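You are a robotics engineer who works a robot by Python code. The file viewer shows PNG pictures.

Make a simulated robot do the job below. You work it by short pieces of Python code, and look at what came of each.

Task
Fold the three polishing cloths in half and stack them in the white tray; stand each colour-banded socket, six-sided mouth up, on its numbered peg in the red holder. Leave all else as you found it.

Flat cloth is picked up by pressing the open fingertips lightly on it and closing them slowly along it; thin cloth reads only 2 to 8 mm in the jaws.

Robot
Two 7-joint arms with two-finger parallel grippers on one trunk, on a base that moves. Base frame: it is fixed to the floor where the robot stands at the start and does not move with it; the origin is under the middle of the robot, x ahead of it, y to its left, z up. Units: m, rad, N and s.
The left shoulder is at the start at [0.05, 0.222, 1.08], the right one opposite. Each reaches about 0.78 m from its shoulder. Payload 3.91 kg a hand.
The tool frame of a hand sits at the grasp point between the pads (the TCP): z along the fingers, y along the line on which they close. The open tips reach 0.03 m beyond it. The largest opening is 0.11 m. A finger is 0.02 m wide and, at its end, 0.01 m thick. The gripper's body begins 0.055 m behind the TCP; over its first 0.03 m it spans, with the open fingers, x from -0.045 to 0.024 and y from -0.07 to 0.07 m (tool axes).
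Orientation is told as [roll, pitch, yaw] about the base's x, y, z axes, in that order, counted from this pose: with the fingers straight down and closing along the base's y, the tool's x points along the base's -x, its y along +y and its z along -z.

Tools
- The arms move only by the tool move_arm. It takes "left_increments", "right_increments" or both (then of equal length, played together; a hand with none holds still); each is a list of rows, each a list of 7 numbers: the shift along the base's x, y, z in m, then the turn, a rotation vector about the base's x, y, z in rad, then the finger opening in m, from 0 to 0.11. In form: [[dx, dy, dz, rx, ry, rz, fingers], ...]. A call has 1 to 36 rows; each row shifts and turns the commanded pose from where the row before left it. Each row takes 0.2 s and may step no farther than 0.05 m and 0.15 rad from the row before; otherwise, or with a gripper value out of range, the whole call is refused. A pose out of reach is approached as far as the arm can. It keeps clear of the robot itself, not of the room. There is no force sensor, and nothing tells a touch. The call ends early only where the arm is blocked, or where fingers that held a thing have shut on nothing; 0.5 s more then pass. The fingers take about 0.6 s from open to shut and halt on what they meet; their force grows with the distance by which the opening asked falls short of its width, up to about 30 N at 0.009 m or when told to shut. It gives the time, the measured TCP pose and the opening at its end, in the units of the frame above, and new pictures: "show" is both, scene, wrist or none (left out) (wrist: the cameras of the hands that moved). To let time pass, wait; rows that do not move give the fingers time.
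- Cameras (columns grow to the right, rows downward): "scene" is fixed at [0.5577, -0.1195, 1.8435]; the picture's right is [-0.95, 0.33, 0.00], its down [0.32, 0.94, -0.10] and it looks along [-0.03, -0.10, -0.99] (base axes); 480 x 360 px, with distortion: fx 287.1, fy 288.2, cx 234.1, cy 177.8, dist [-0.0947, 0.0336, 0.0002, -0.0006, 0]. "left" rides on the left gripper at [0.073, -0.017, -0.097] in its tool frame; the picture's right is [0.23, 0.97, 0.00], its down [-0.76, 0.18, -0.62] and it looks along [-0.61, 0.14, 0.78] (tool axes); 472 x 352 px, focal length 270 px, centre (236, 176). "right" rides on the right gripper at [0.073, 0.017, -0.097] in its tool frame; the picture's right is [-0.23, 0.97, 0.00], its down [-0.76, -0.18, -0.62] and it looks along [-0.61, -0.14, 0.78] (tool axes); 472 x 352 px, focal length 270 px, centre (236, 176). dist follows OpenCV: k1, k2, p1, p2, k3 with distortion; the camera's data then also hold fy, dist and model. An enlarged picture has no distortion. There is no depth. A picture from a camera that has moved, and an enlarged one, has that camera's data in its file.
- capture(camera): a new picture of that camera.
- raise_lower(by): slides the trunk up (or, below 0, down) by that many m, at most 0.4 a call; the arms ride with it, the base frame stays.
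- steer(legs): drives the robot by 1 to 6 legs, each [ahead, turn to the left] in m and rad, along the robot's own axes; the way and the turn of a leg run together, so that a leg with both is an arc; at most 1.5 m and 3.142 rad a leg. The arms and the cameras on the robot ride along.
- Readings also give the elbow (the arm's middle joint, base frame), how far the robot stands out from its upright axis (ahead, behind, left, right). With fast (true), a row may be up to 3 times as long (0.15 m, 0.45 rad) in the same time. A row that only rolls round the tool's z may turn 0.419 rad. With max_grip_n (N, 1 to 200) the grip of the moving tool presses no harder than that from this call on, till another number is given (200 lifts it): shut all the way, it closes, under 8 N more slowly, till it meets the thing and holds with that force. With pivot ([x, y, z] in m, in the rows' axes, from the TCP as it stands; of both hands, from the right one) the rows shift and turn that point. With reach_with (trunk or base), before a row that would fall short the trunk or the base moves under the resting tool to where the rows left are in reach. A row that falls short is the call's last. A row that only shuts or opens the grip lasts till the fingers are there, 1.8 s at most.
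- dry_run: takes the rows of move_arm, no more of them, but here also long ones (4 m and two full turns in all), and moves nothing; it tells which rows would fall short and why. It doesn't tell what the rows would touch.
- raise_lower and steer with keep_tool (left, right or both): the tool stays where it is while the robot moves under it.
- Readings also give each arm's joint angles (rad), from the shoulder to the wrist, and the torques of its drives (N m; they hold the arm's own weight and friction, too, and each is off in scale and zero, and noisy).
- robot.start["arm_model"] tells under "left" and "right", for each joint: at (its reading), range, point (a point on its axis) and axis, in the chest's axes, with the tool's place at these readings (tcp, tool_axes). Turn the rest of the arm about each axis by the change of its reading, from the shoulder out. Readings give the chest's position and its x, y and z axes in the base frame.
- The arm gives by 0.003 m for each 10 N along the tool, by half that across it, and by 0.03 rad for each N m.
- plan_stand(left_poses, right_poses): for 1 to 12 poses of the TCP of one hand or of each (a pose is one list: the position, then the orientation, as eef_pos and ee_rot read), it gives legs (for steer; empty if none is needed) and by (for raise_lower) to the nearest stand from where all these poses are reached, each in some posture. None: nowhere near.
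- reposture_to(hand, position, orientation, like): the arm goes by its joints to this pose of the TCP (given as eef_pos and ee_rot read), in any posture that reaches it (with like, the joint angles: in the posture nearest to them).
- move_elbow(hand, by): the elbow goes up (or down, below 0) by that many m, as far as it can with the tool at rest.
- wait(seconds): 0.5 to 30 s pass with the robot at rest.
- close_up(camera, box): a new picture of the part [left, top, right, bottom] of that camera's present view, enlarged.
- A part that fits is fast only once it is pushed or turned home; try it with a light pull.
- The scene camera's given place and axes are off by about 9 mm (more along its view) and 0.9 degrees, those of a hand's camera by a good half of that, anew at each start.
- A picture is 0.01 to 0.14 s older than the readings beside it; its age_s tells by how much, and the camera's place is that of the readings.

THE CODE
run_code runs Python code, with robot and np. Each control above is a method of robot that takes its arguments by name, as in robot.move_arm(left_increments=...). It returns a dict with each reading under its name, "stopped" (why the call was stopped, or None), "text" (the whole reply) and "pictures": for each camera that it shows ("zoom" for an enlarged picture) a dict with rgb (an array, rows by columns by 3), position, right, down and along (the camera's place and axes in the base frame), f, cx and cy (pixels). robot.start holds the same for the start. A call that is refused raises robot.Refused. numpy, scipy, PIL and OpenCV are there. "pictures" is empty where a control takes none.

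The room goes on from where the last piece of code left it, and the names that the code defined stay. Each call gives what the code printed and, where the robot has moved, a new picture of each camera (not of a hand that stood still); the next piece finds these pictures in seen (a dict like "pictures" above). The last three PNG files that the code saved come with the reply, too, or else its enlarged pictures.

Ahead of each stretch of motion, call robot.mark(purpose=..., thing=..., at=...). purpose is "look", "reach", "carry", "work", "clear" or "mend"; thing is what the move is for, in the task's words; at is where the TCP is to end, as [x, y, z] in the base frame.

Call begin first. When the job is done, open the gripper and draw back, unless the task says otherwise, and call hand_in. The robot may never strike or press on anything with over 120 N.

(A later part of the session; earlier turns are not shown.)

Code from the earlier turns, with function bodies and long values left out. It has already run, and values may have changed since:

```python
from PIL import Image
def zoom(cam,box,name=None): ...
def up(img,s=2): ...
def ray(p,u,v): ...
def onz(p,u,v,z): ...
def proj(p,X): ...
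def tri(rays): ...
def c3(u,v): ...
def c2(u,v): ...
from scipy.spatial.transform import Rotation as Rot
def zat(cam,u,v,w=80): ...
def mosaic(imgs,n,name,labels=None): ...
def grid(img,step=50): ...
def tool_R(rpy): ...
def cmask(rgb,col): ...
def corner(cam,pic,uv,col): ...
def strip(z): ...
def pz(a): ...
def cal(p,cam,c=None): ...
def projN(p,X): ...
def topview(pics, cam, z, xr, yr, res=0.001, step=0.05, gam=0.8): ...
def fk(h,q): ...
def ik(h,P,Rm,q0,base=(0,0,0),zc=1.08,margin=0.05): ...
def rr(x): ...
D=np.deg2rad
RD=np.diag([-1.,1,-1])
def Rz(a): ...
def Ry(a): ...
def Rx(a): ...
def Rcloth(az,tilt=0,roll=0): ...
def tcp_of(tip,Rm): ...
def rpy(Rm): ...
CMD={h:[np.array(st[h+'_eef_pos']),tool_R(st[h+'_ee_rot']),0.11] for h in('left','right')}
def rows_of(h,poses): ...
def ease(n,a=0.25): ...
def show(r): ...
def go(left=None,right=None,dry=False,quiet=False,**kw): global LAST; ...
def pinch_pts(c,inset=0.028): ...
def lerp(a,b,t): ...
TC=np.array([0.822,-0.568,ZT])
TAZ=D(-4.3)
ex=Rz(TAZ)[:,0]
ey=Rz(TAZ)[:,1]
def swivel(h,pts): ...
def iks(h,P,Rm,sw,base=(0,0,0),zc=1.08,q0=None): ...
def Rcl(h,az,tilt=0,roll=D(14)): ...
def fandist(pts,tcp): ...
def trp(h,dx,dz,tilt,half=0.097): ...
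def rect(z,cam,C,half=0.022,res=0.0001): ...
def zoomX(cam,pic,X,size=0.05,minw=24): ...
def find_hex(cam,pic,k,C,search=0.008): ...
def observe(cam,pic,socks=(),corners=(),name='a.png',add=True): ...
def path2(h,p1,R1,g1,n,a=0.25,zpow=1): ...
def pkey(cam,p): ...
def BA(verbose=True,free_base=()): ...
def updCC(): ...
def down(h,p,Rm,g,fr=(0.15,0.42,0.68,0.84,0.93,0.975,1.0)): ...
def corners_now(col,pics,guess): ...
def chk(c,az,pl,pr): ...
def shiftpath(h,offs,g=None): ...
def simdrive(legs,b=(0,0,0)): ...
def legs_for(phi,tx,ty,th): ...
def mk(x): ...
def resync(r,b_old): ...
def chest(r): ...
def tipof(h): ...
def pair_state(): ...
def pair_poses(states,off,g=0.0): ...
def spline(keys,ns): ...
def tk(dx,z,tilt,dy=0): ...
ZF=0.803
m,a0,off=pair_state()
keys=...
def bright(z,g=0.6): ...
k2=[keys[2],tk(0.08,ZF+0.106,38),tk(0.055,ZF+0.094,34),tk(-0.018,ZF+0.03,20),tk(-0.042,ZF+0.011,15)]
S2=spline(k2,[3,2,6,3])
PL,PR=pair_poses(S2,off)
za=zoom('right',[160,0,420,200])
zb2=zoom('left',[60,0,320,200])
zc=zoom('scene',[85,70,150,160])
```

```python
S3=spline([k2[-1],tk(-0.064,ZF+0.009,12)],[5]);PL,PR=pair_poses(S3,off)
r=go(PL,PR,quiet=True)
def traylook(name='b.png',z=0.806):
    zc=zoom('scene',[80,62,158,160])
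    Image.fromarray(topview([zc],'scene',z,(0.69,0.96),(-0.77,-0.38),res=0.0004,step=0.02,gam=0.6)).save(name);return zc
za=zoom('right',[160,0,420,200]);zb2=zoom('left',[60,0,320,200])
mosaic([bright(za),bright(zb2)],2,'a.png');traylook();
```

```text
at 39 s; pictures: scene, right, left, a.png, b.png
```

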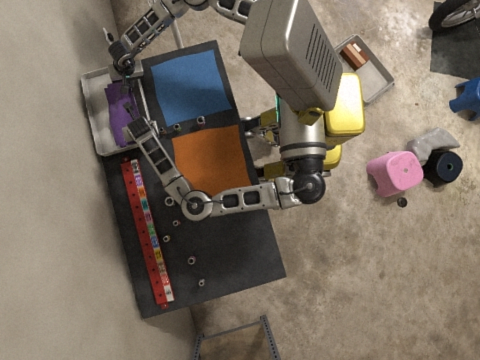

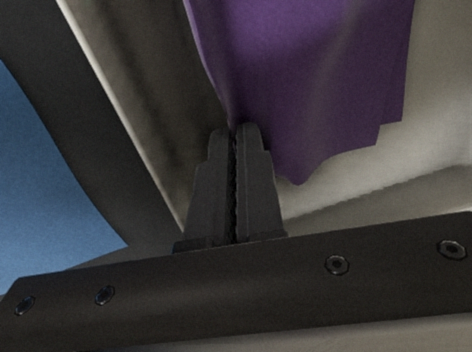

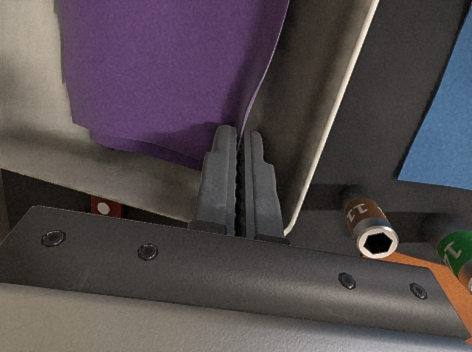

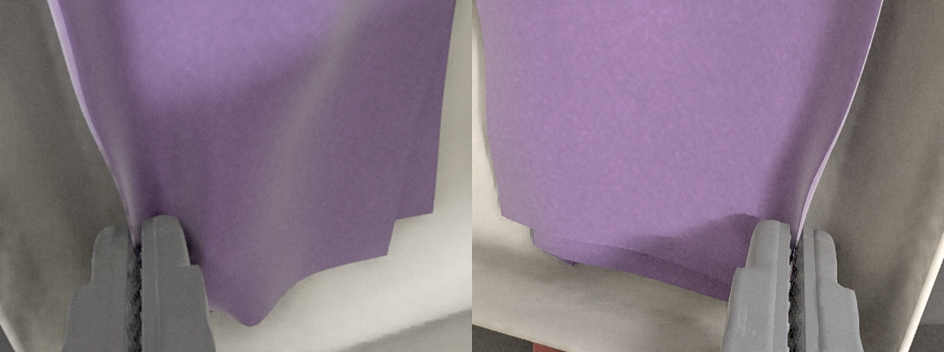

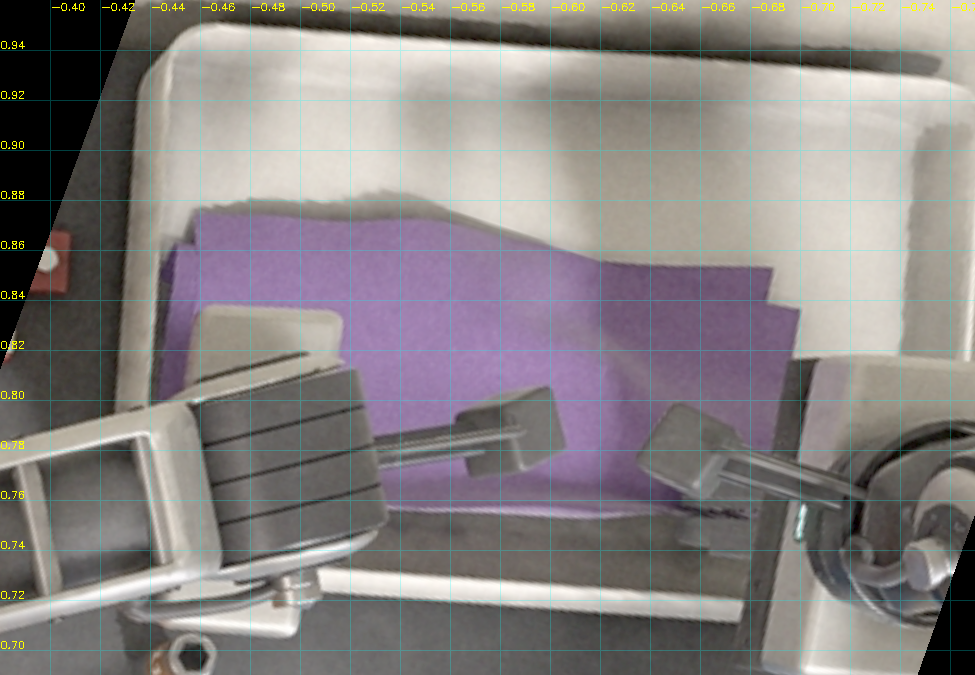

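```python
robot.mark(purpose='mend',thing='purple polishing cloth',at=[float(a) for a in trp('left',0.055,0.015,30)[0]])
kA=tk(-0.076,ZF+0.124,32)
S=spline([tk(-0.064,ZF+0.009,12),tk(-0.066,ZF+0.07,22),kA],[4,4]);PL,PR=pair_poses(S,off)
r=go(PL,PR)
za=zoom('right',[110,0,330,170]);zb2=zoom('left',[170,0,390,170])
mosaic([bright(za),bright(zb2)],2,'a.png');zoom('scene',[80,50,200,170],'b.png');
```

```text
left pos [0.7392, -0.4577, 0.9523] err mm [ 0.4 -0.3 -0.2] rot err [-0.002 -0.001 -0.001] grip 0.0024 elbow [0.639, -0.116, 1.109]
   q [1.674, 0.257, -1.606, 1.576, -2.025, 1.302, -0.019] tau [14.15, -0.63, 9.15, 0.02, -0.78, -0.21, 0.0]
right pos [0.724, -0.6563, 0.9512] err mm [0.7 1.4 0.2] rot err [-0.002 -0.001  0.004] grip 0.0024 elbow [0.359, -0.75, 1.171]
   q [2.019, 0.742, -2.114, 1.602, -1.588, 0.873, -0.908] tau [13.3, -1.58, 5.73, -1.86, -0.36, -0.44, -0.02]
clock 41.0 stopped None base [0.2282, -0.2787, -0.304] chest [0.2306, -0.2795, 1.0798]
at 42 s; pictures: scene, right, left, a.png, b.png
```

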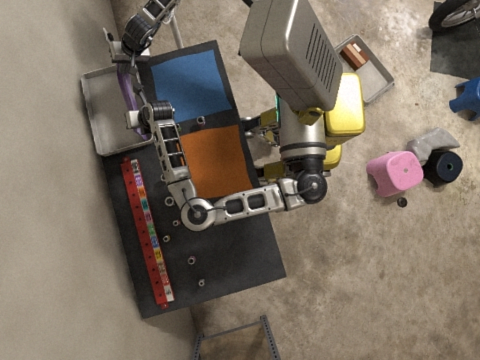

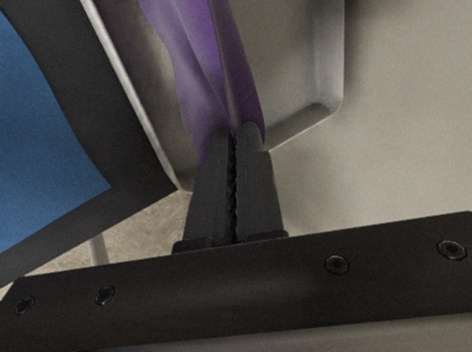

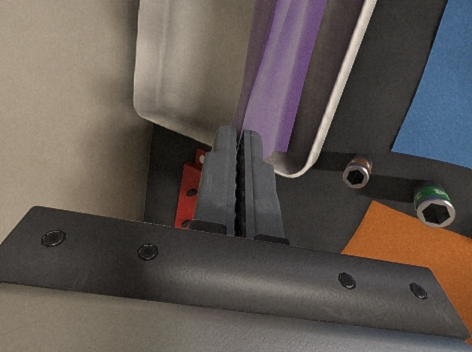

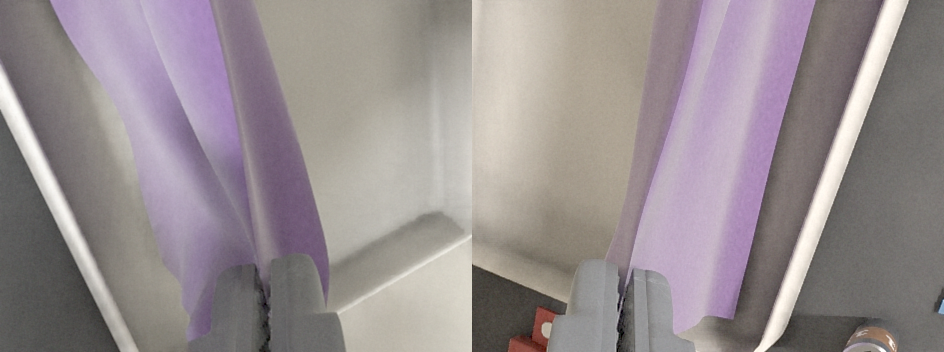

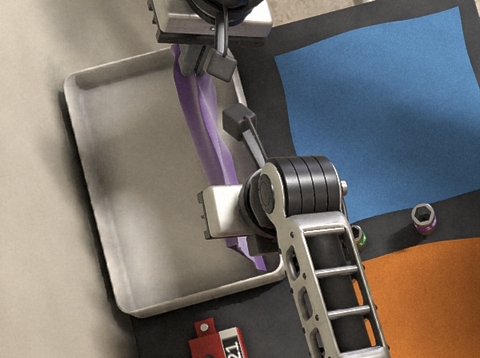

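```python
kL=[kA,tk(-0.066,ZF+0.111,32),tk(-0.025,ZF+0.098,31),tk(0.038,ZF+0.038,30),tk(0.056,ZF+0.016,30)]
S=spline(kL,[2,3,6,3]);PL,PR=pair_poses(S,off)
d=robot.dry_run(left_increments=rows_of('left',PL),right_increments=rows_of('right',PR));print(d['text'])
if 'every row' in d['text']:
    r=go(PL,PR)
    za=zoom('right',[40,0,330,215]);zb2=zoom('left',[150,0,440,215])
    mosaic([bright(za),bright(zb2)],2,'a.png');traylook();
```

```text
every row is in reach
left pos [0.8712, -0.4672, 0.8453] err mm [-0.1  0.2  0.3] rot err [-0.002  0.001  0.003] grip 0.0027 elbow [0.625, -0.176, 1.042]
   q [1.447, 0.049, -1.621, 0.799, -1.957, 0.962, -0.524] tau [16.13, -1.29, 5.61, 0.43, -0.67, -0.46, 0.06]
right pos [0.8555, -0.6661, 0.8437] err mm [-0.3  1.6  0.2] rot err [-0.    -0.005  0.005] grip 0.0024 elbow [0.477, -0.642, 1.064]
   q [1.539, 0.234, -1.922, 0.569, -1.335, 0.827, -1.468] tau [18.05, 0.72, 2.59, -1.43, -0.22, -0.47, -0.02]
clock 45.5 stopped None base [0.2282, -0.2787, -0.304] chest [0.2305, -0.2795, 1.0799]
at 45 s; pictures: scene, right, left, a.png, b.png
```

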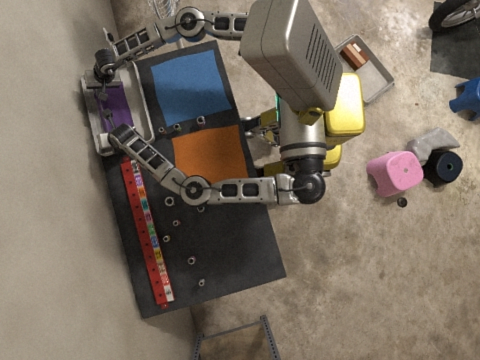

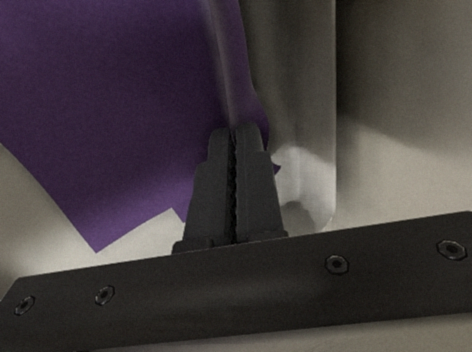

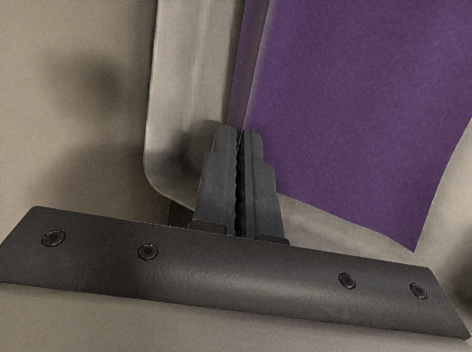

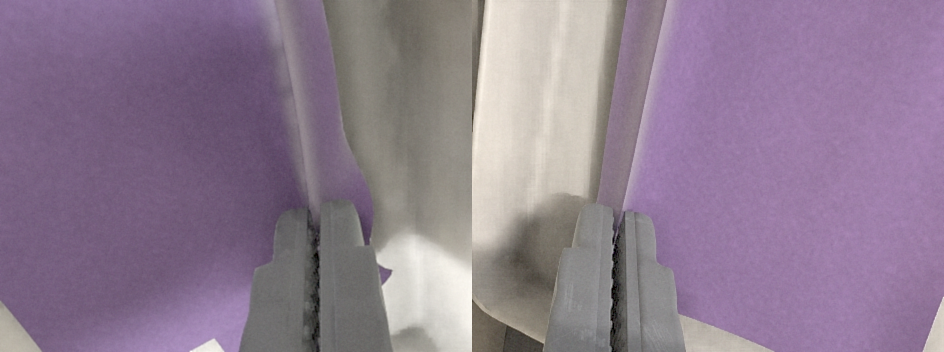

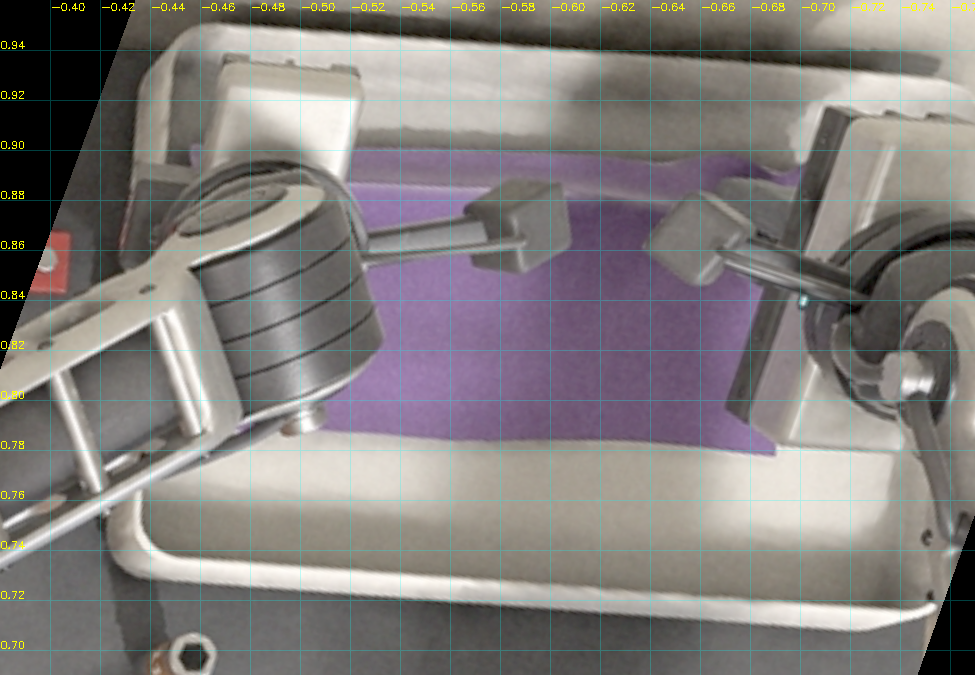

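```python
def T_(X): return np.round(1000*Rz(TAZ).T@(np.array(X)-TC),0)
for uv in[(96,252),(170,208),(280,167),(270,140)]: print('R',uv,T_(onz(cal(seen['right'],'right'),*uv,0.806)))
for uv in[(415,252),(277,192)]: print('L',uv,T_(onz(cal(seen['left'],'left'),*uv,0.806)))
za=zoom('right',[60,150,220,270]);zb2=zoom('right',[200,70,320,200]);zc=zoom('left',[270,150,450,280]);zd=zoom('scene',[90,70,130,100])
mosaic([bright(za,.5),bright(zb2,.5),bright(zc,.5),bright(zd,.5)],2,'a.png')
```

```text
R (96, 252) [ -35. -124.    8.]
R (170, 208) [  10. -122.    8.]
R (280, 167) [  88. -136.    8.]
R (270, 140) [  84. -112.    8.]
L (415, 252) [-50. 123.   8.]
L (277, 192) [ 28. 123.   8.]
at 45 s; pictures: a.png
```

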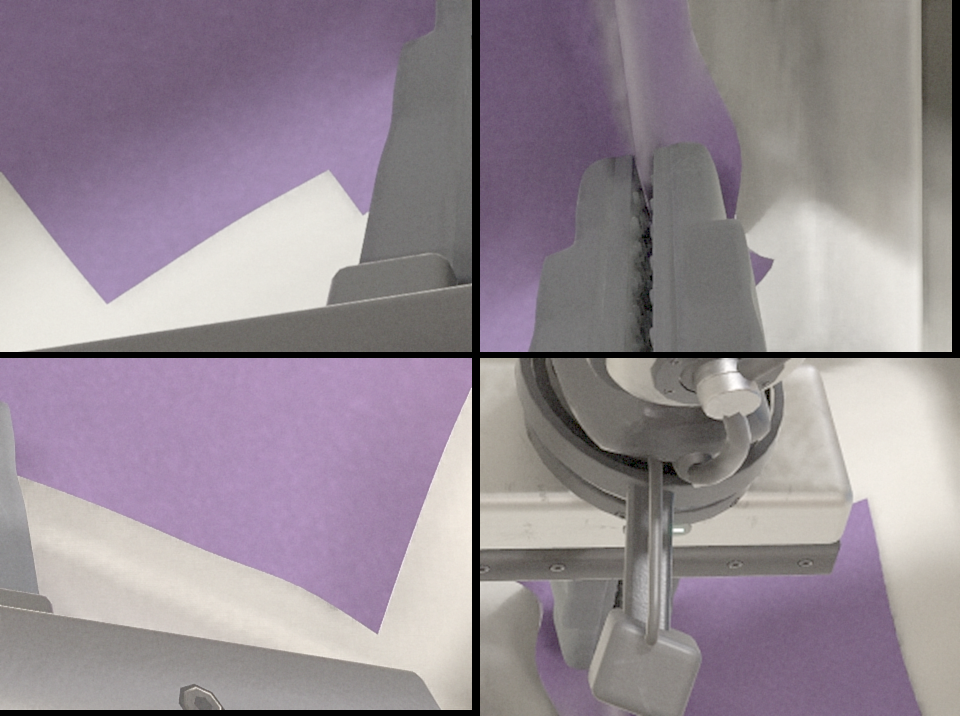

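```python
robot.mark(purpose='mend',thing='purple polishing cloth',at=[float(a) for a in trp('left',-0.064,0.015,14)[0]])
kB=tk(0.086,ZF+0.128,42)
S=spline([kL[-1],tk(0.072,ZF+0.075,36),kB],[4,4])
off2=off+[0,0.0015,0]
PL=[];PR=[]
for i,s_ in enumerate(S):
    a,b=pair_poses([s_],lerp(off,off2,(i+1)/len(S)));PL+=a;PR+=b
d=robot.dry_run(left_increments=rows_of('left',PL),right_increments=rows_of('right',PR));print(d['text'])
if 'every row' in d['text']:
    r=go(PL,PR)
    za=zoom('right',[80,0,300,170]);zb2=zoom('left',[190,0,410,180])
    mosaic([bright(za),bright(zb2)],2,'a.png');zoom('scene',[60,50,180,170],'b.png');
```

```text
every row is in reach
left pos [0.8969, -0.4686, 0.9536] err mm [ 0.4 -0.8  0.1] rot err [ 0.001 -0.001  0.002] grip 0.0027 elbow [0.631, -0.165, 1.092]
   q [1.616, 0.089, -1.627, 0.897, -2.051, 0.991, -0.459] tau [16.39, -0.22, 5.81, -1.13, -1.09, -0.04, 0.04]
right pos [0.8817, -0.6696, 0.9524] err mm [1.1 1.5 0.6] rot err [-0.002  0.     0.005] grip 0.0024 elbow [0.467, -0.659, 1.112]
   q [1.703, 0.298, -1.897, 0.695, -1.396, 0.763, -1.382] tau [17.48, 1.07, 3.51, -3.16, -0.35, -0.43, -0.06]
clock 47.7 stopped None base [0.2282, -0.2787, -0.304] chest [0.2306, -0.2796, 1.0798]
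at 49 s; pictures: scene, right, left, a.png, b.png
```

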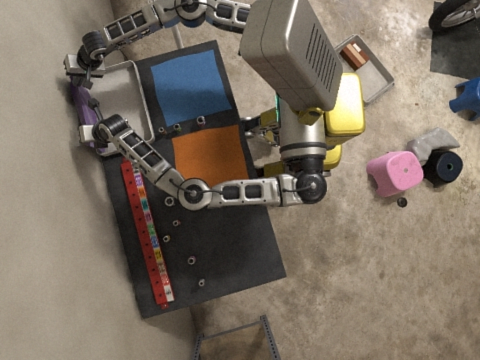

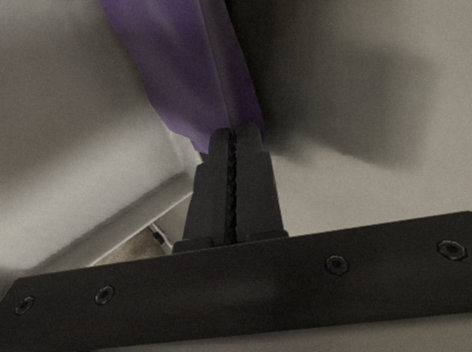

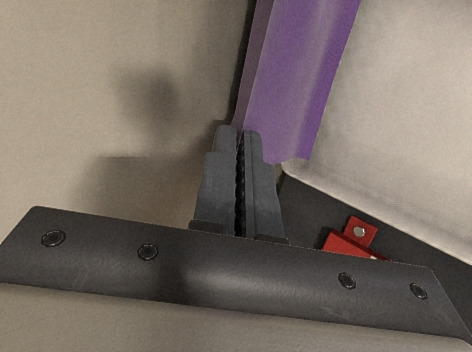

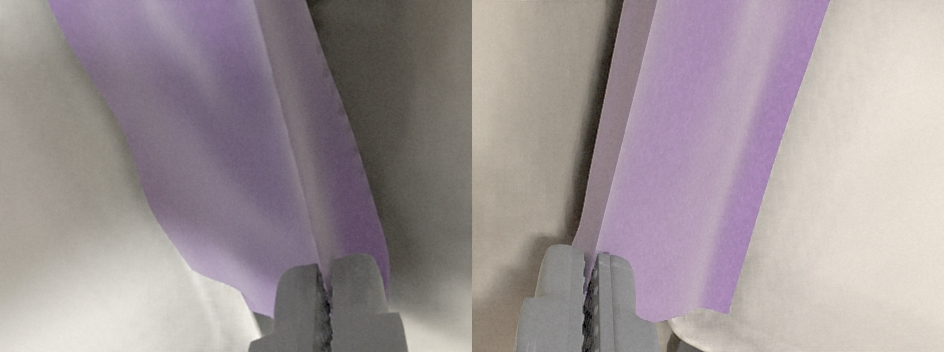

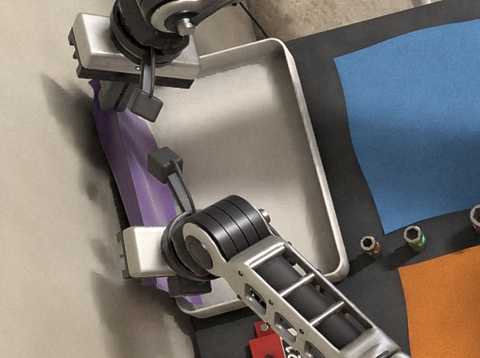

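```python
def onplane(p,uv,n,X0):
    o,d=ray(p,*uv);return o+d*((X0-o)@n)/(d@n)
for uv in[(165,315),(188,322),(205,316),(223,306),(256,314)]: print('L',uv,T_(onplane(cal(zb2,'left'),uv,ey,TC+0.125*ey)))
for uv in[(155,215),(192,270),(240,290),(253,312),(272,318)]: print('R',uv,T_(onplane(cal(za,'right'),uv,ey,TC-0.122*ey)))
zc=zoom('scene',[92,132,122,154]);zd=zoom('left',[255,125,335,185]);ze=zoom('right',[150,110,230,170])
mosaic([grid(bright(zc,.5)),grid(bright(zd,.5)),grid(bright(ze,.5))],2,'a.png')
```

```text
L (165, 315) [ 99. 125.  75.]
L (188, 322) [ 90. 125.  71.]
L (205, 316) [ 91. 125.  56.]
L (223, 306) [ 94. 125.  33.]
L (256, 314) [ 81. 125.  24.]
R (155, 215) [ 120. -122.  -63.]
R (192, 270) [  96. -122.   21.]
R (240, 290) [  97. -122.   57.]
R (253, 312) [  90. -122.   76.]
R (272, 318) [  92. -122.   85.]
at 49 s; pictures: a.png
```

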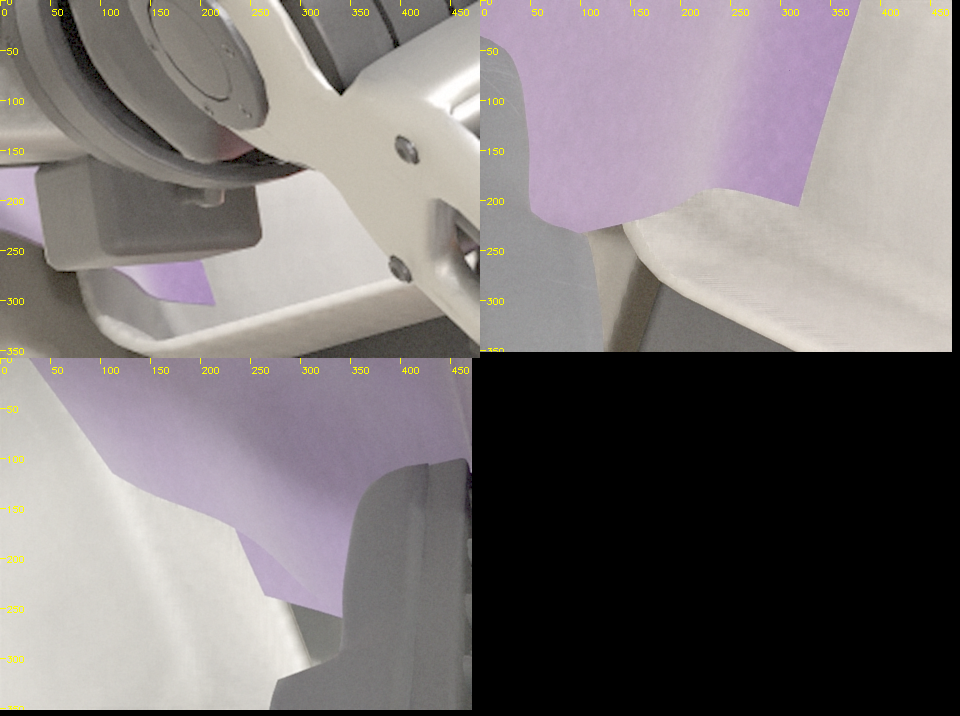

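```python
kT=[kB,tk(0.079,ZF+0.113,40),tk(0.03,ZF+0.101,27),tk(-0.002,ZF+0.08,20),tk(-0.05,ZF+0.028,15),tk(-0.065,ZF+0.011,14)]
S=spline(kT,[2,4,3,5,3]);PL,PR=pair_poses(S,off2)
d=robot.dry_run(left_increments=rows_of('left',PL),right_increments=rows_of('right',PR));print(d['text'])
if 'every row' in d['text']:
    r=go(PL,PR)
    za=zoom('right',[160,0,420,200]);zb2=zoom('left',[40,0,300,200])
    mosaic([bright(za),bright(zb2)],2,'a.png');traylook();
```

```text
every row is in reach
left pos [0.7577, -0.4576, 0.8427] err mm [-0.5 -0.2 -0.3] rot err [-0.002 -0.003  0.001] grip 0.0024 elbow [0.637, -0.132, 1.046]
   q [1.454, 0.201, -1.593, 1.255, -1.838, 1.187, -0.274] tau [14.09, -0.33, 7.63, 0.54, -0.49, 0.17, 0.02]
right pos [0.7431, -0.6595, 0.8415] err mm [ 0.4  1.2 -0.1] rot err [ 0.004 -0.002 -0.   ] grip 0.0024 elbow [0.427, -0.711, 1.112]
   q [1.724, 0.515, -2.065, 1.169, -1.365, 1.016, -1.187] tau [15.38, 1.03, 4.54, -2.39, -0.5, 0.02, -0.1]
clock 53.1 stopped None base [0.2282, -0.2787, -0.304] chest [0.2306, -0.2796, 1.0806]
at 53 s; pictures: scene, right, left, a.png, b.png
```

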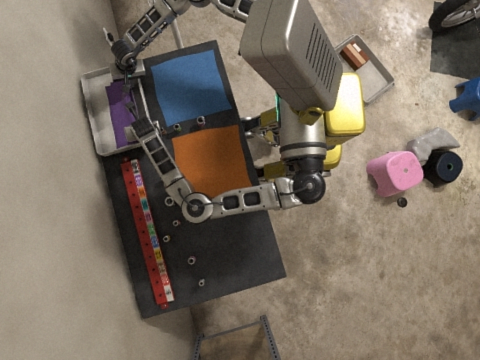

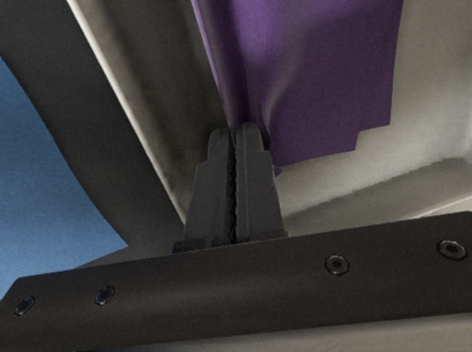

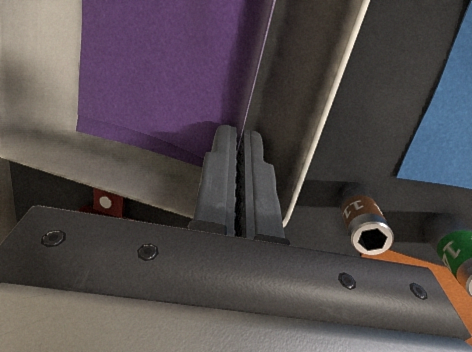

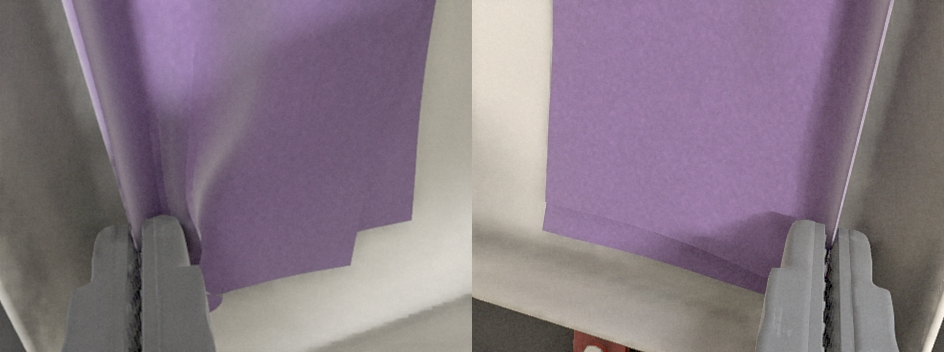

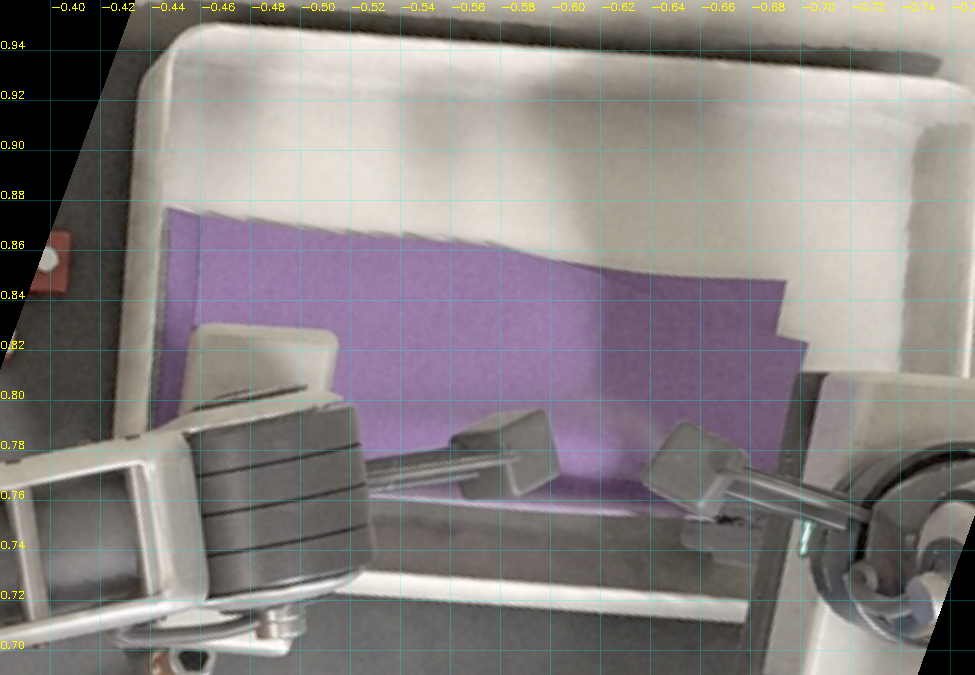

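```python
robot.mark(purpose='clear',thing='purple polishing cloth',at=[float(a) for a in trp('left',-0.08,0.10,10)[0]])
S=np.vstack([[kT[-1]],spline([kT[-1],tk(-0.071,ZF+0.035,14),tk(-0.085,ZF+0.10,10)],[3,3])])
PL,PR=pair_poses(S,off2,g=[0.024,0.024,0.026,0.028,0.035,0.042,0.045])
r=go(PL,PR)
za=zoom('right',[130,0,400,200]);zb2=zoom('left',[80,0,350,200])
mosaic([bright(za),bright(zb2)],2,'a.png');traylook();
```

```text
left pos [0.7396, -0.456, 0.9323] err mm [-0.6  0.  -0.1] rot err [0.004 0.005 0.002] grip 0.0445 elbow [0.639, -0.13, 1.089]
   q [1.592, 0.208, -1.489, 1.288, -1.674, 1.382, -0.276] tau [14.78, -0.92, 8.42, 1.12, -0.23, -0.31, 0.04]
right pos [0.7248, -0.6587, 0.9315] err mm [0.1 0.6 0.5] rot err [ 0.004 -0.004  0.002] grip 0.0449 elbow [0.411, -0.715, 1.158]
   q [1.902, 0.546, -2.04, 1.216, -1.26, 1.239, -1.213] tau [14.94, -1.04, 5.21, -2.45, -0.03, -0.17, -0.09]
clock 55.3 stopped None base [0.2282, -0.2787, -0.304] chest [0.2306, -0.2797, 1.0808]
at 55 s; pictures: scene, right, left, a.png, b.png
```

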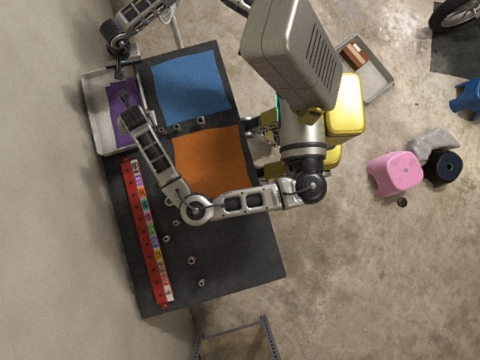

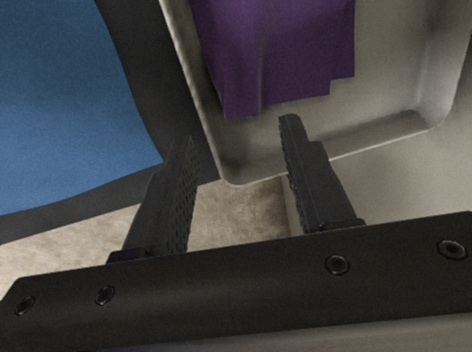

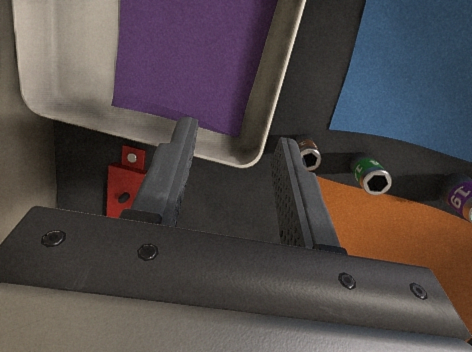

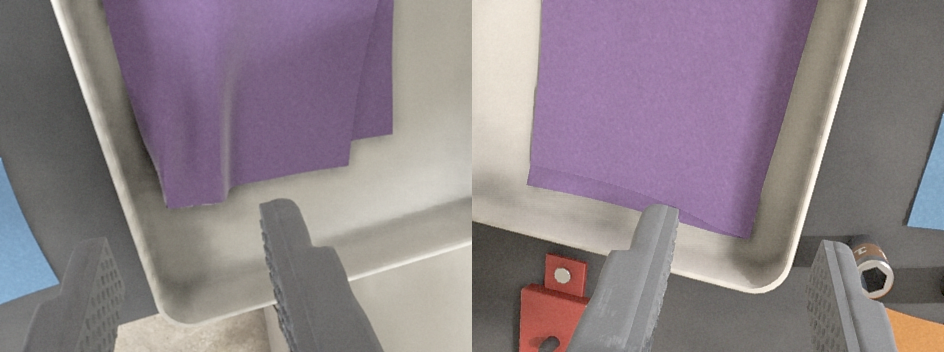

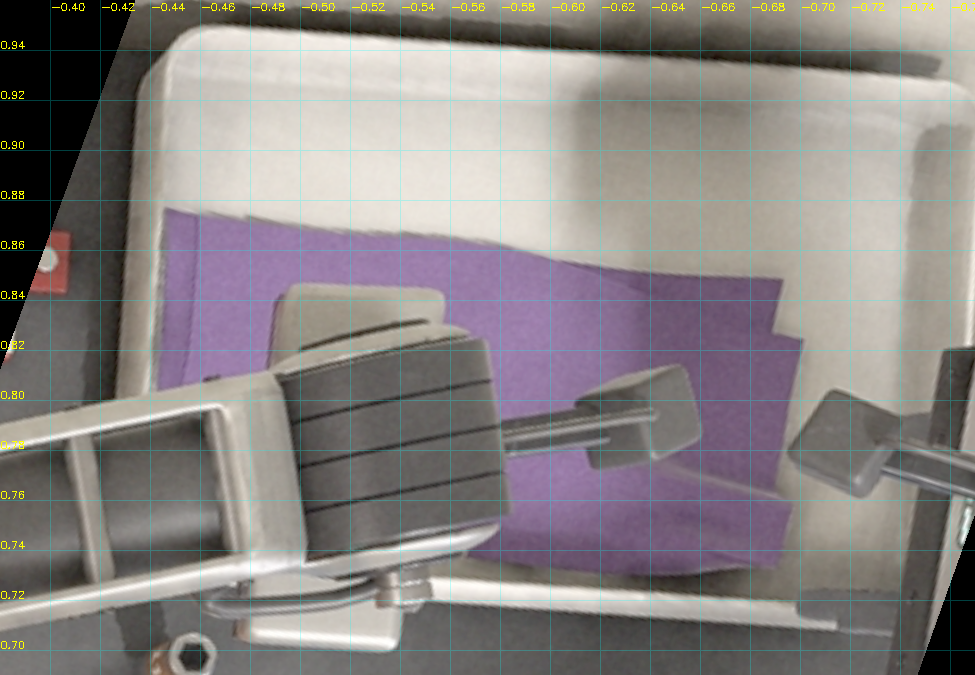

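```python
ROLL={'left':D(14),'right':0.0}
def Rcl(h,az,tilt=0,roll=None):
    roll=ROLL[h] if roll is None else roll
    return Rz(az)@Ry(-tilt)@Rx(-roll)@Rz(-np.pi/2 if h=='right' else np.pi/2)@RD
def reach_cloth(c,newroll,n=(7,3,4),press=0.003,zmid=0.885):
    pl,pr,az=pinch_pts(c,0.029);out={}
    for h,p in(('left',pl),('right',pr)):
        t0=tipof(h);R1=Rcl(h,az,0,newroll[h]);R0_=CMD[h][1];rv=Rot.from_matrix(R1@R0_.T).as_rotvec()
        zc=0.8015+0.0095*np.sin(newroll[h])
        keys=[np.r_[t0,0],np.r_[lerp(t0,p,0.93)[:2],zmid,0.95],np.r_[p[:2],zc+0.025,1],np.r_[p[:2],zc-press,1]]
        S=spline(keys,list(n));out[h]=[]
        for s_ in S:
            Rm=Rot.from_rotvec(rv*s_[3]).as_matrix()@R0_;out[h].append((tcp_of(s_[:3],Rm),Rm,0.05))
    return pl,pr,az,out['left'],out['right']
NR={'left':D(18),'right':D(5)}
pl,pr,az,PL,PR=reach_cloth('bl',NR);print(pl,pr,np.rad2deg(az),np.abs(np.array(rows_of('left',PL))).max(0))
d=robot.dry_run(left_increments=rows_of('left',PL),right_increments=rows_of('right',PR));print(d['text'])
if 'every row' in d['text']:
    robot.mark(purpose='reach',thing='blue polishing cloth',at=[float(a) for a in PL[-1][0]])
    ROLL.update(NR);r=go(PL,PR)
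    zoom('scene',[130,0,290,140],'a.png')
```

```text
[ 0.5452 -0.4815  0.8011] [ 0.5345 -0.6724  0.8011] -3.2119003514714874 [0.0367 0.0031 0.0233 0.0114 0.0349 0.0025 0.05  ]
every row is in reach
left pos [0.5457, -0.4724, 0.8331] err mm [-0.  -0.   3.5] rot err [-0.004 -0.003  0.001] grip 0.0507 elbow [0.633, -0.138, 1.031]
   q [1.408, 0.176, -1.632, 1.801, -1.85, 1.222, 0.332] tau [8.45, -1.48, 4.77, 1.1, -0.26, -0.44, 0.0]
right pos [0.5348, -0.6687, 0.8314] err mm [0.2 1.2 2.6] rot err [ 0.001 -0.004 -0.001] grip 0.05 elbow [0.301, -0.788, 1.121]
   q [1.874, 1.007, -2.154, 1.958, -1.613, 1.26, -0.894] tau [8.25, -2.59, 4.29, -0.4, 0.07, -0.24, -0.07]
clock 58.3 stopped None base [0.2282, -0.2786, -0.304] chest [0.2301, -0.279, 1.0797]
at 58 s; pictures: scene, right, left, a.png
```

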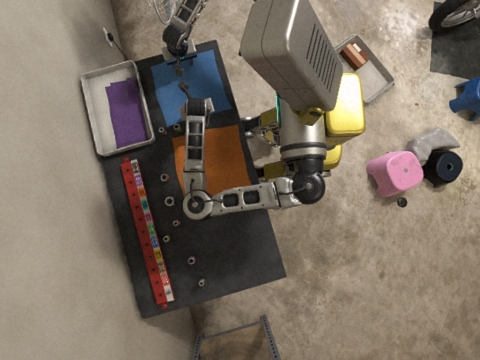

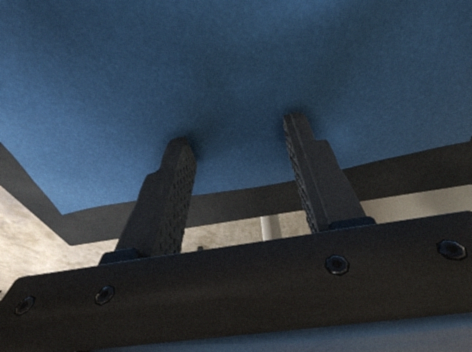

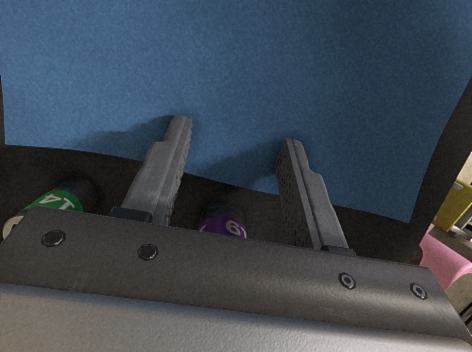

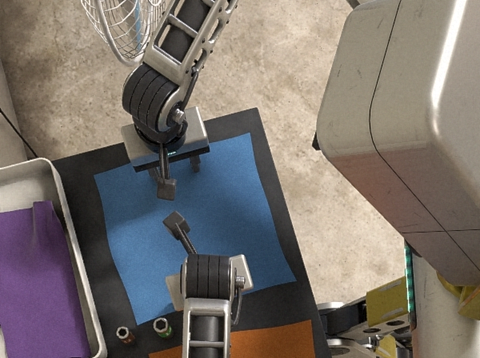

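```python
def close_cloth():
    gs=[0.044,0.038,0.032,0.026,0.02,0.014,0.007,0.0,0.0]
    P={h:[(CMD[h][0]+[0,0,0.00015*min(i+1,8)],CMD[h][1],g) for i,g in enumerate(gs)] for h in CMD}
    return go(P['left'],P['right'])
robot.mark(purpose='work',thing='blue polishing cloth',at=[float(a) for a in CMD['left'][0]])
r=close_cloth()
z=zoom('scene',[140,40,250,135]);Image.fromarray(topview([z],'scene',0.801,(0.38,0.72),(-0.76,-0.40),res=0.0005,step=0.02)).save('a.png')
```

```text
left pos [0.5456, -0.4728, 0.833] err mm [-0.1 -0.4  2.2] rot err [-0.004  0.003  0.002] grip 0.0024 elbow [0.633, -0.138, 1.03]
   q [1.408, 0.176, -1.628, 1.799, -1.843, 1.222, 0.33] tau [9.93, -1.35, 5.3, 1.28, -0.15, 0.19, 0.02]
right pos [0.5351, -0.6684, 0.8316] err mm [0.5 1.5 1.6] rot err [ 0.    -0.002 -0.001] grip 0.002 elbow [0.302, -0.788, 1.121]
   q [1.874, 1.004, -2.152, 1.958, -1.611, 1.265, -0.89] tau [9.55, -2.16, 4.58, -0.08, -0.05, 0.06, -0.07]
clock 61.9 stopped None base [0.2282, -0.2787, -0.304] chest [0.2302, -0.2793, 1.0794]
at 62 s; pictures: scene, right, left, a.png
```

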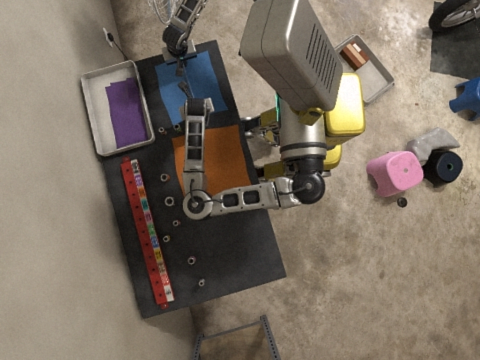

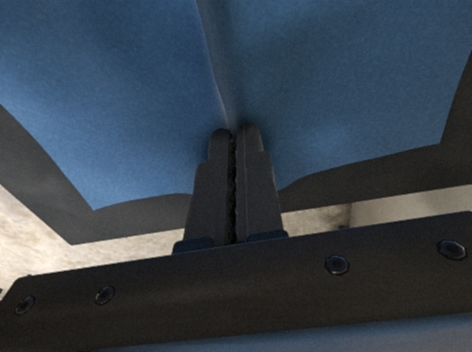

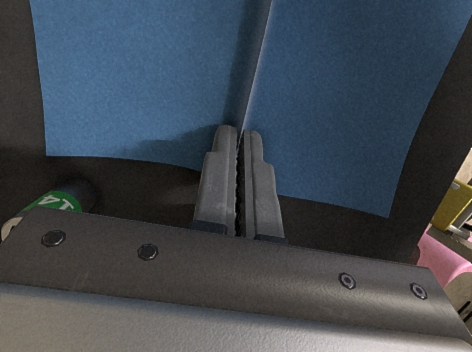

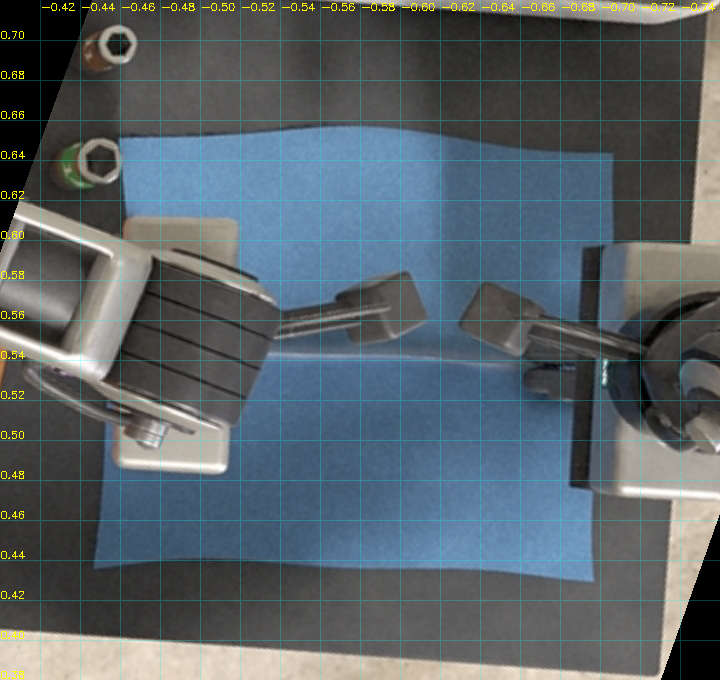

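```python
m,a0,off=pair_state();print(m,np.rad2deg(a0),off)
off2=off+[0,0.001,0]
kB=tk(0.086,ZF+0.128,42,-0.003)
keys=[np.r_[m,a0,0],np.r_[m+[0,-0.003,0.03],a0,0],np.r_[m+[0.002,-0.004,0.125],a0,0],np.r_[m+[0.06,-0.002,0.175],a0,D(5)],tk(-0.04,0.972,22,-0.004),tk(0.07,0.95,39,-0.003),kB]
S=spline(keys,[3,5,4,5,4,3]);PL=[];PR=[]
for i,s_ in enumerate(S):
    a,b=pair_poses([s_],lerp(off,off2,min(1,(i+1)/12)));PL+=a;PR+=b
print(np.abs(np.array(rows_of('left',PL))).max(0))
d=robot.dry_run(left_increments=rows_of('left',PL),right_increments=rows_of('right',PR));print(d['text'])
if 'every row' in d['text']:
    robot.mark(purpose='carry',thing='blue polishing cloth',at=[float(a) for a in trp('left',-0.06,0.02,14)[0]])
    r=go(PL,PR)
    za=zoom('right',[80,0,300,170]);zb2=zoom('left',[190,0,410,180])
    mosaic([bright(za),bright(zb2)],2,'a.png');zoom('scene',[60,50,220,170],'b.png');
```

```text
[ 0.5398 -0.577   0.8016] -3.2119003514714644 [-0.      0.0956  0.0011]
[0.0403 0.0029 0.0215 0.0067 0.089  0.0056 0.    ]
every row is in reach
left pos [0.8966, -0.4713, 0.9531] err mm [-0.1 -0.7  0.1] rot err [0.001 0.006 0.003] grip 0.0024 elbow [0.633, -0.156, 1.084]
   q [1.585, 0.119, -1.566, 0.922, -2.056, 0.953, -0.503] tau [15.7, -0.18, 6.27, -0.36, -1.01, -0.2, 0.02]
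right pos [0.8816, -0.6679, 0.9516] err mm [ 0.8  1.8 -0.3] rot err [0.002 0.002 0.006] grip 0.002 elbow [0.469, -0.656, 1.108]
   q [1.688, 0.288, -1.843, 0.728, -1.604, 0.808, -1.23] tau [17.67, 1.14, 3.76, -2.91, -0.52, -0.4, -0.07]
clock 67.2 stopped None base [0.2282, -0.2787, -0.304] chest [0.2306, -0.2795, 1.0798]
at 68 s; pictures: scene, right, left, a.png, b.png
```

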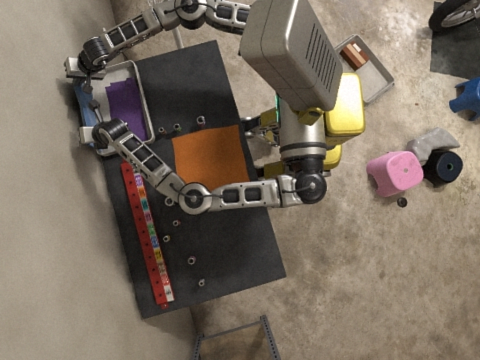

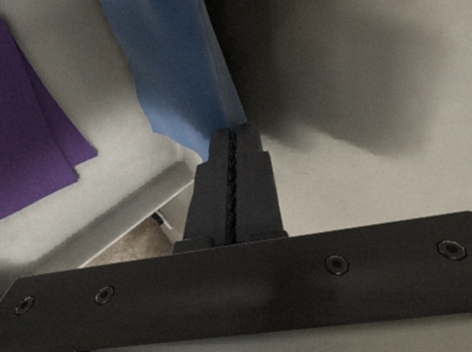

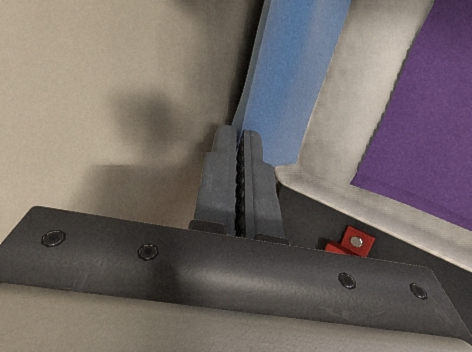

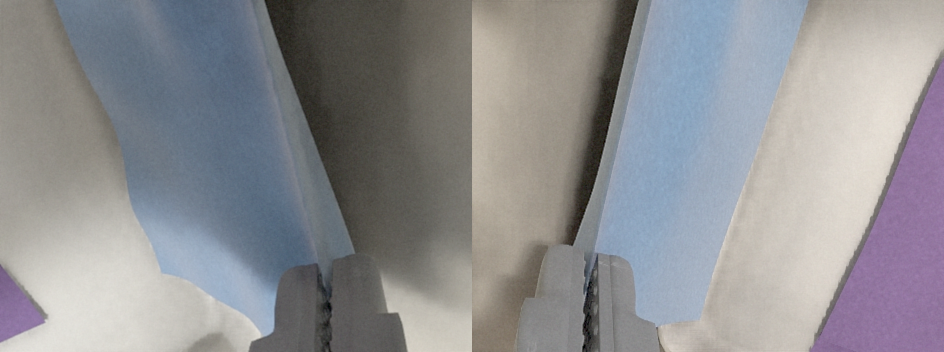

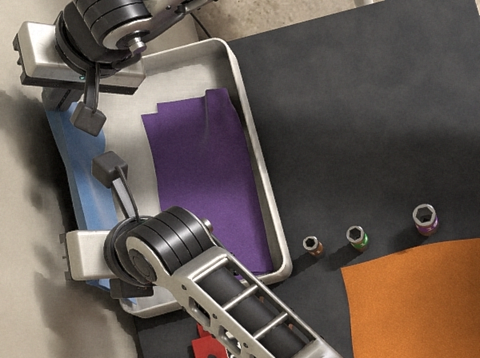

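```python
dy=-0.003
kT=[kB,tk(0.079,ZF+0.114,40,dy),tk(0.03,ZF+0.100,27,dy),tk(-0.002,ZF+0.08,20,dy),tk(-0.047,ZF+0.033,15,dy),tk(-0.061,ZF+0.017,14,dy)]
S=spline(kT,[2,4,3,5,3]);PL,PR=pair_poses(S,off2)
d=robot.dry_run(left_increments=rows_of('left',PL),right_increments=rows_of('right',PR));print(d['text'])
if 'every row' in d['text']:
    r=go(PL,PR)
    za=zoom('right',[160,0,420,200]);zb2=zoom('left',[40,0,300,200])
    mosaic([bright(za),bright(zb2)],2,'a.png');traylook(z=0.811);
```

```text
every row is in reach
left pos [0.7622, -0.4608, 0.8481] err mm [ 0.1 -0.4 -0.3] rot err [-0.003 -0.     0.002] grip 0.0024 elbow [0.637, -0.123, 1.038]
   q [1.424, 0.229, -1.536, 1.262, -1.843, 1.155, -0.316] tau [14.31, -0.21, 7.49, 1.19, -0.51, 0.14, 0.07]
right pos [0.7472, -0.6579, 0.8477] err mm [0.4 1.8 0.1] rot err [ 0.005 -0.001  0.002] grip 0.002 elbow [0.432, -0.707, 1.104]
   q [1.688, 0.499, -1.967, 1.171, -1.525, 1.112, -1.103] tau [16.07, 1.4, 4.28, -2.21, -0.68, 0.08, -0.01]
clock 71.8 stopped None base [0.2282, -0.2787, -0.304] chest [0.2307, -0.2795, 1.0801]
at 72 s; pictures: scene, right, left, a.png, b.png
```

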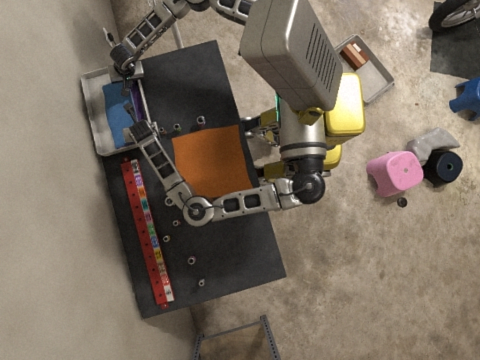

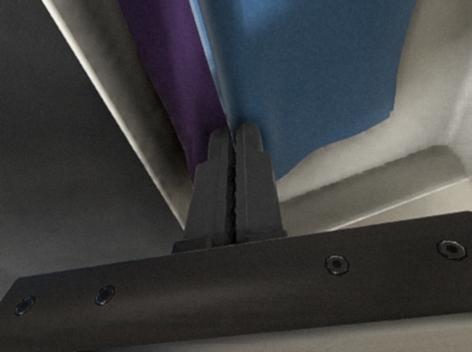

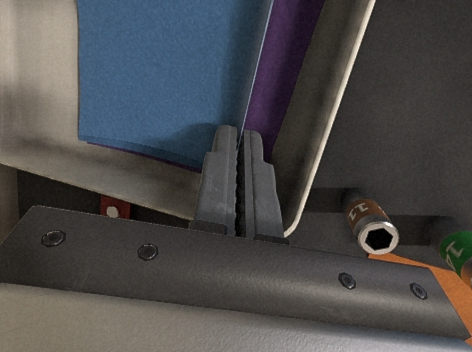

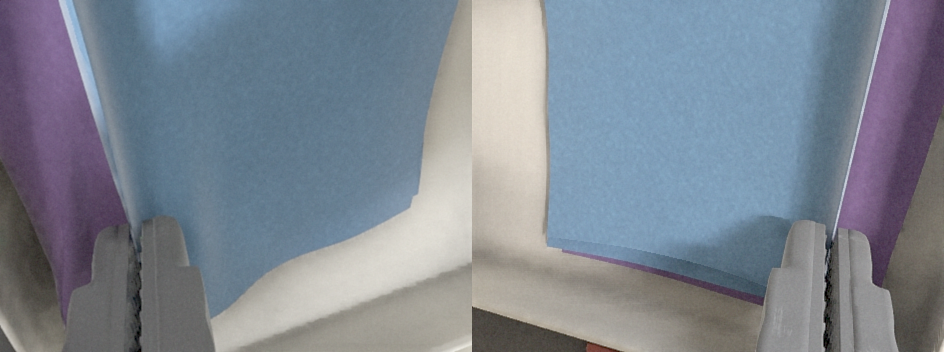

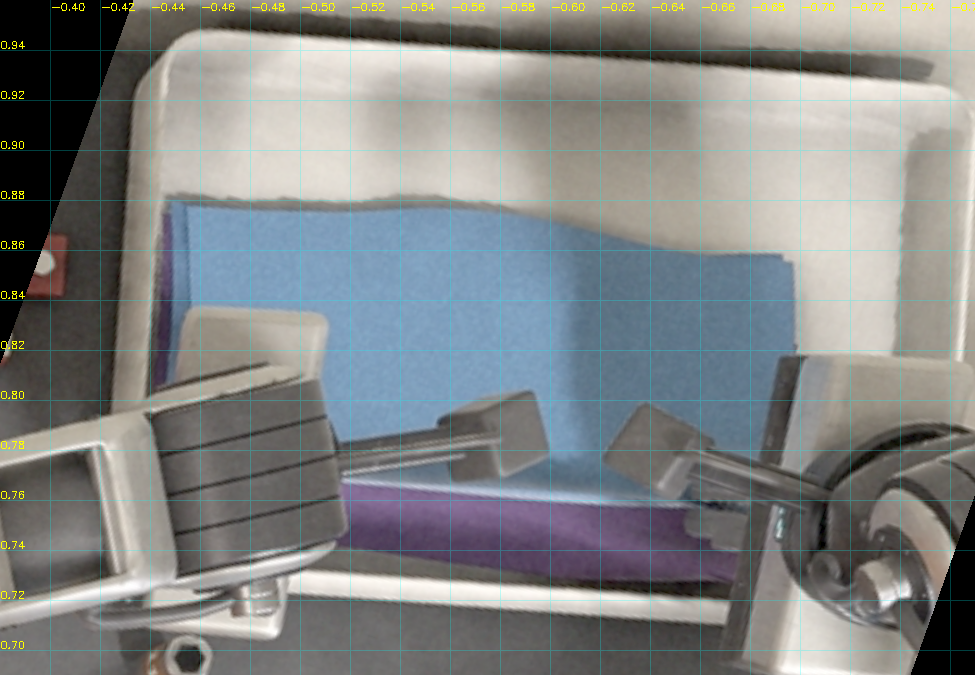

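```python
def release_poses(kend,off_,dy):
    z=kend[2]
    S=np.vstack([[kend+[0,0,0.002,0,0]],spline([kend+[0,0,0.002,0,0],tk(-0.067,z+0.024,14,dy),tk(-0.08,z+0.07,11,dy)],[3,2])])
    return pair_poses(S,off_,g=[0.024,0.024,0.026,0.028,0.035,0.042])
PL,PR=release_poses(kT[-1],off2,dy)
robot.mark(purpose='clear',thing='blue polishing cloth',at=[float(a) for a in PL[-1][0]])
r=go(PL,PR,quiet=True)
pl,pr,az,PL,PR=reach_cloth('or',NR,n=(11,3,4),zmid=0.888);print(pl,pr,np.rad2deg(az),np.abs(np.array(rows_of('left',PL))).max(0),np.abs(np.array(rows_of('right',PR))).max(0))
d=robot.dry_run(left_increments=rows_of('left',PL),right_increments=rows_of('right',PR));print(d['text'])
if 'every row' in d['text'] and r['left_gripper_width']>0.03 and r['right_gripper_width']>0.03:
    robot.mark(purpose='reach',thing='orange polishing cloth',at=[float(a) for a in PL[-1][0]])
    r=go(PL,PR)
traylook(z=0.811);
```

```text
[ 0.5748 -0.1773  0.801 ] [ 0.5506 -0.3672  0.8011] -7.258307951836231 [0.0199 0.0344 0.0257 0.0024 0.0235 0.0063 0.05  ] [0.0211 0.0347 0.0268 0.0024 0.0235 0.0063 0.05  ]
every row is in reach
left pos [0.5757, -0.1679, 0.833] err mm [-0.2  0.3  3.4] rot err [-0.002 -0.003 -0.   ] grip 0.0503 elbow [0.507, 0.166, 1.053]
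   q [1.23, 1.347, -1.503, 2.4, -1.71, 1.15, -0.358] tau [3.05, -0.35, 2.9, 0.72, -0.37, -0.21, -0.09]
right pos [0.5516, -0.3632, 0.8313] err mm [0.7 1.5 2.5] rot err [ 0.001 -0.     0.004] grip 0.0503 elbow [0.489, -0.601, 1.141]
   q [1.803, 0.087, -1.988, 1.861, -1.45, 1.215, -0.052] tau [9.42, -0.27, 3.75, -0.89, -0.12, -0.25, -0.09]
clock 77.1 stopped None base [0.2282, -0.2786, -0.304] chest [0.2297, -0.2796, 1.0802]
at 77 s; pictures: scene, right, left, b.png
```

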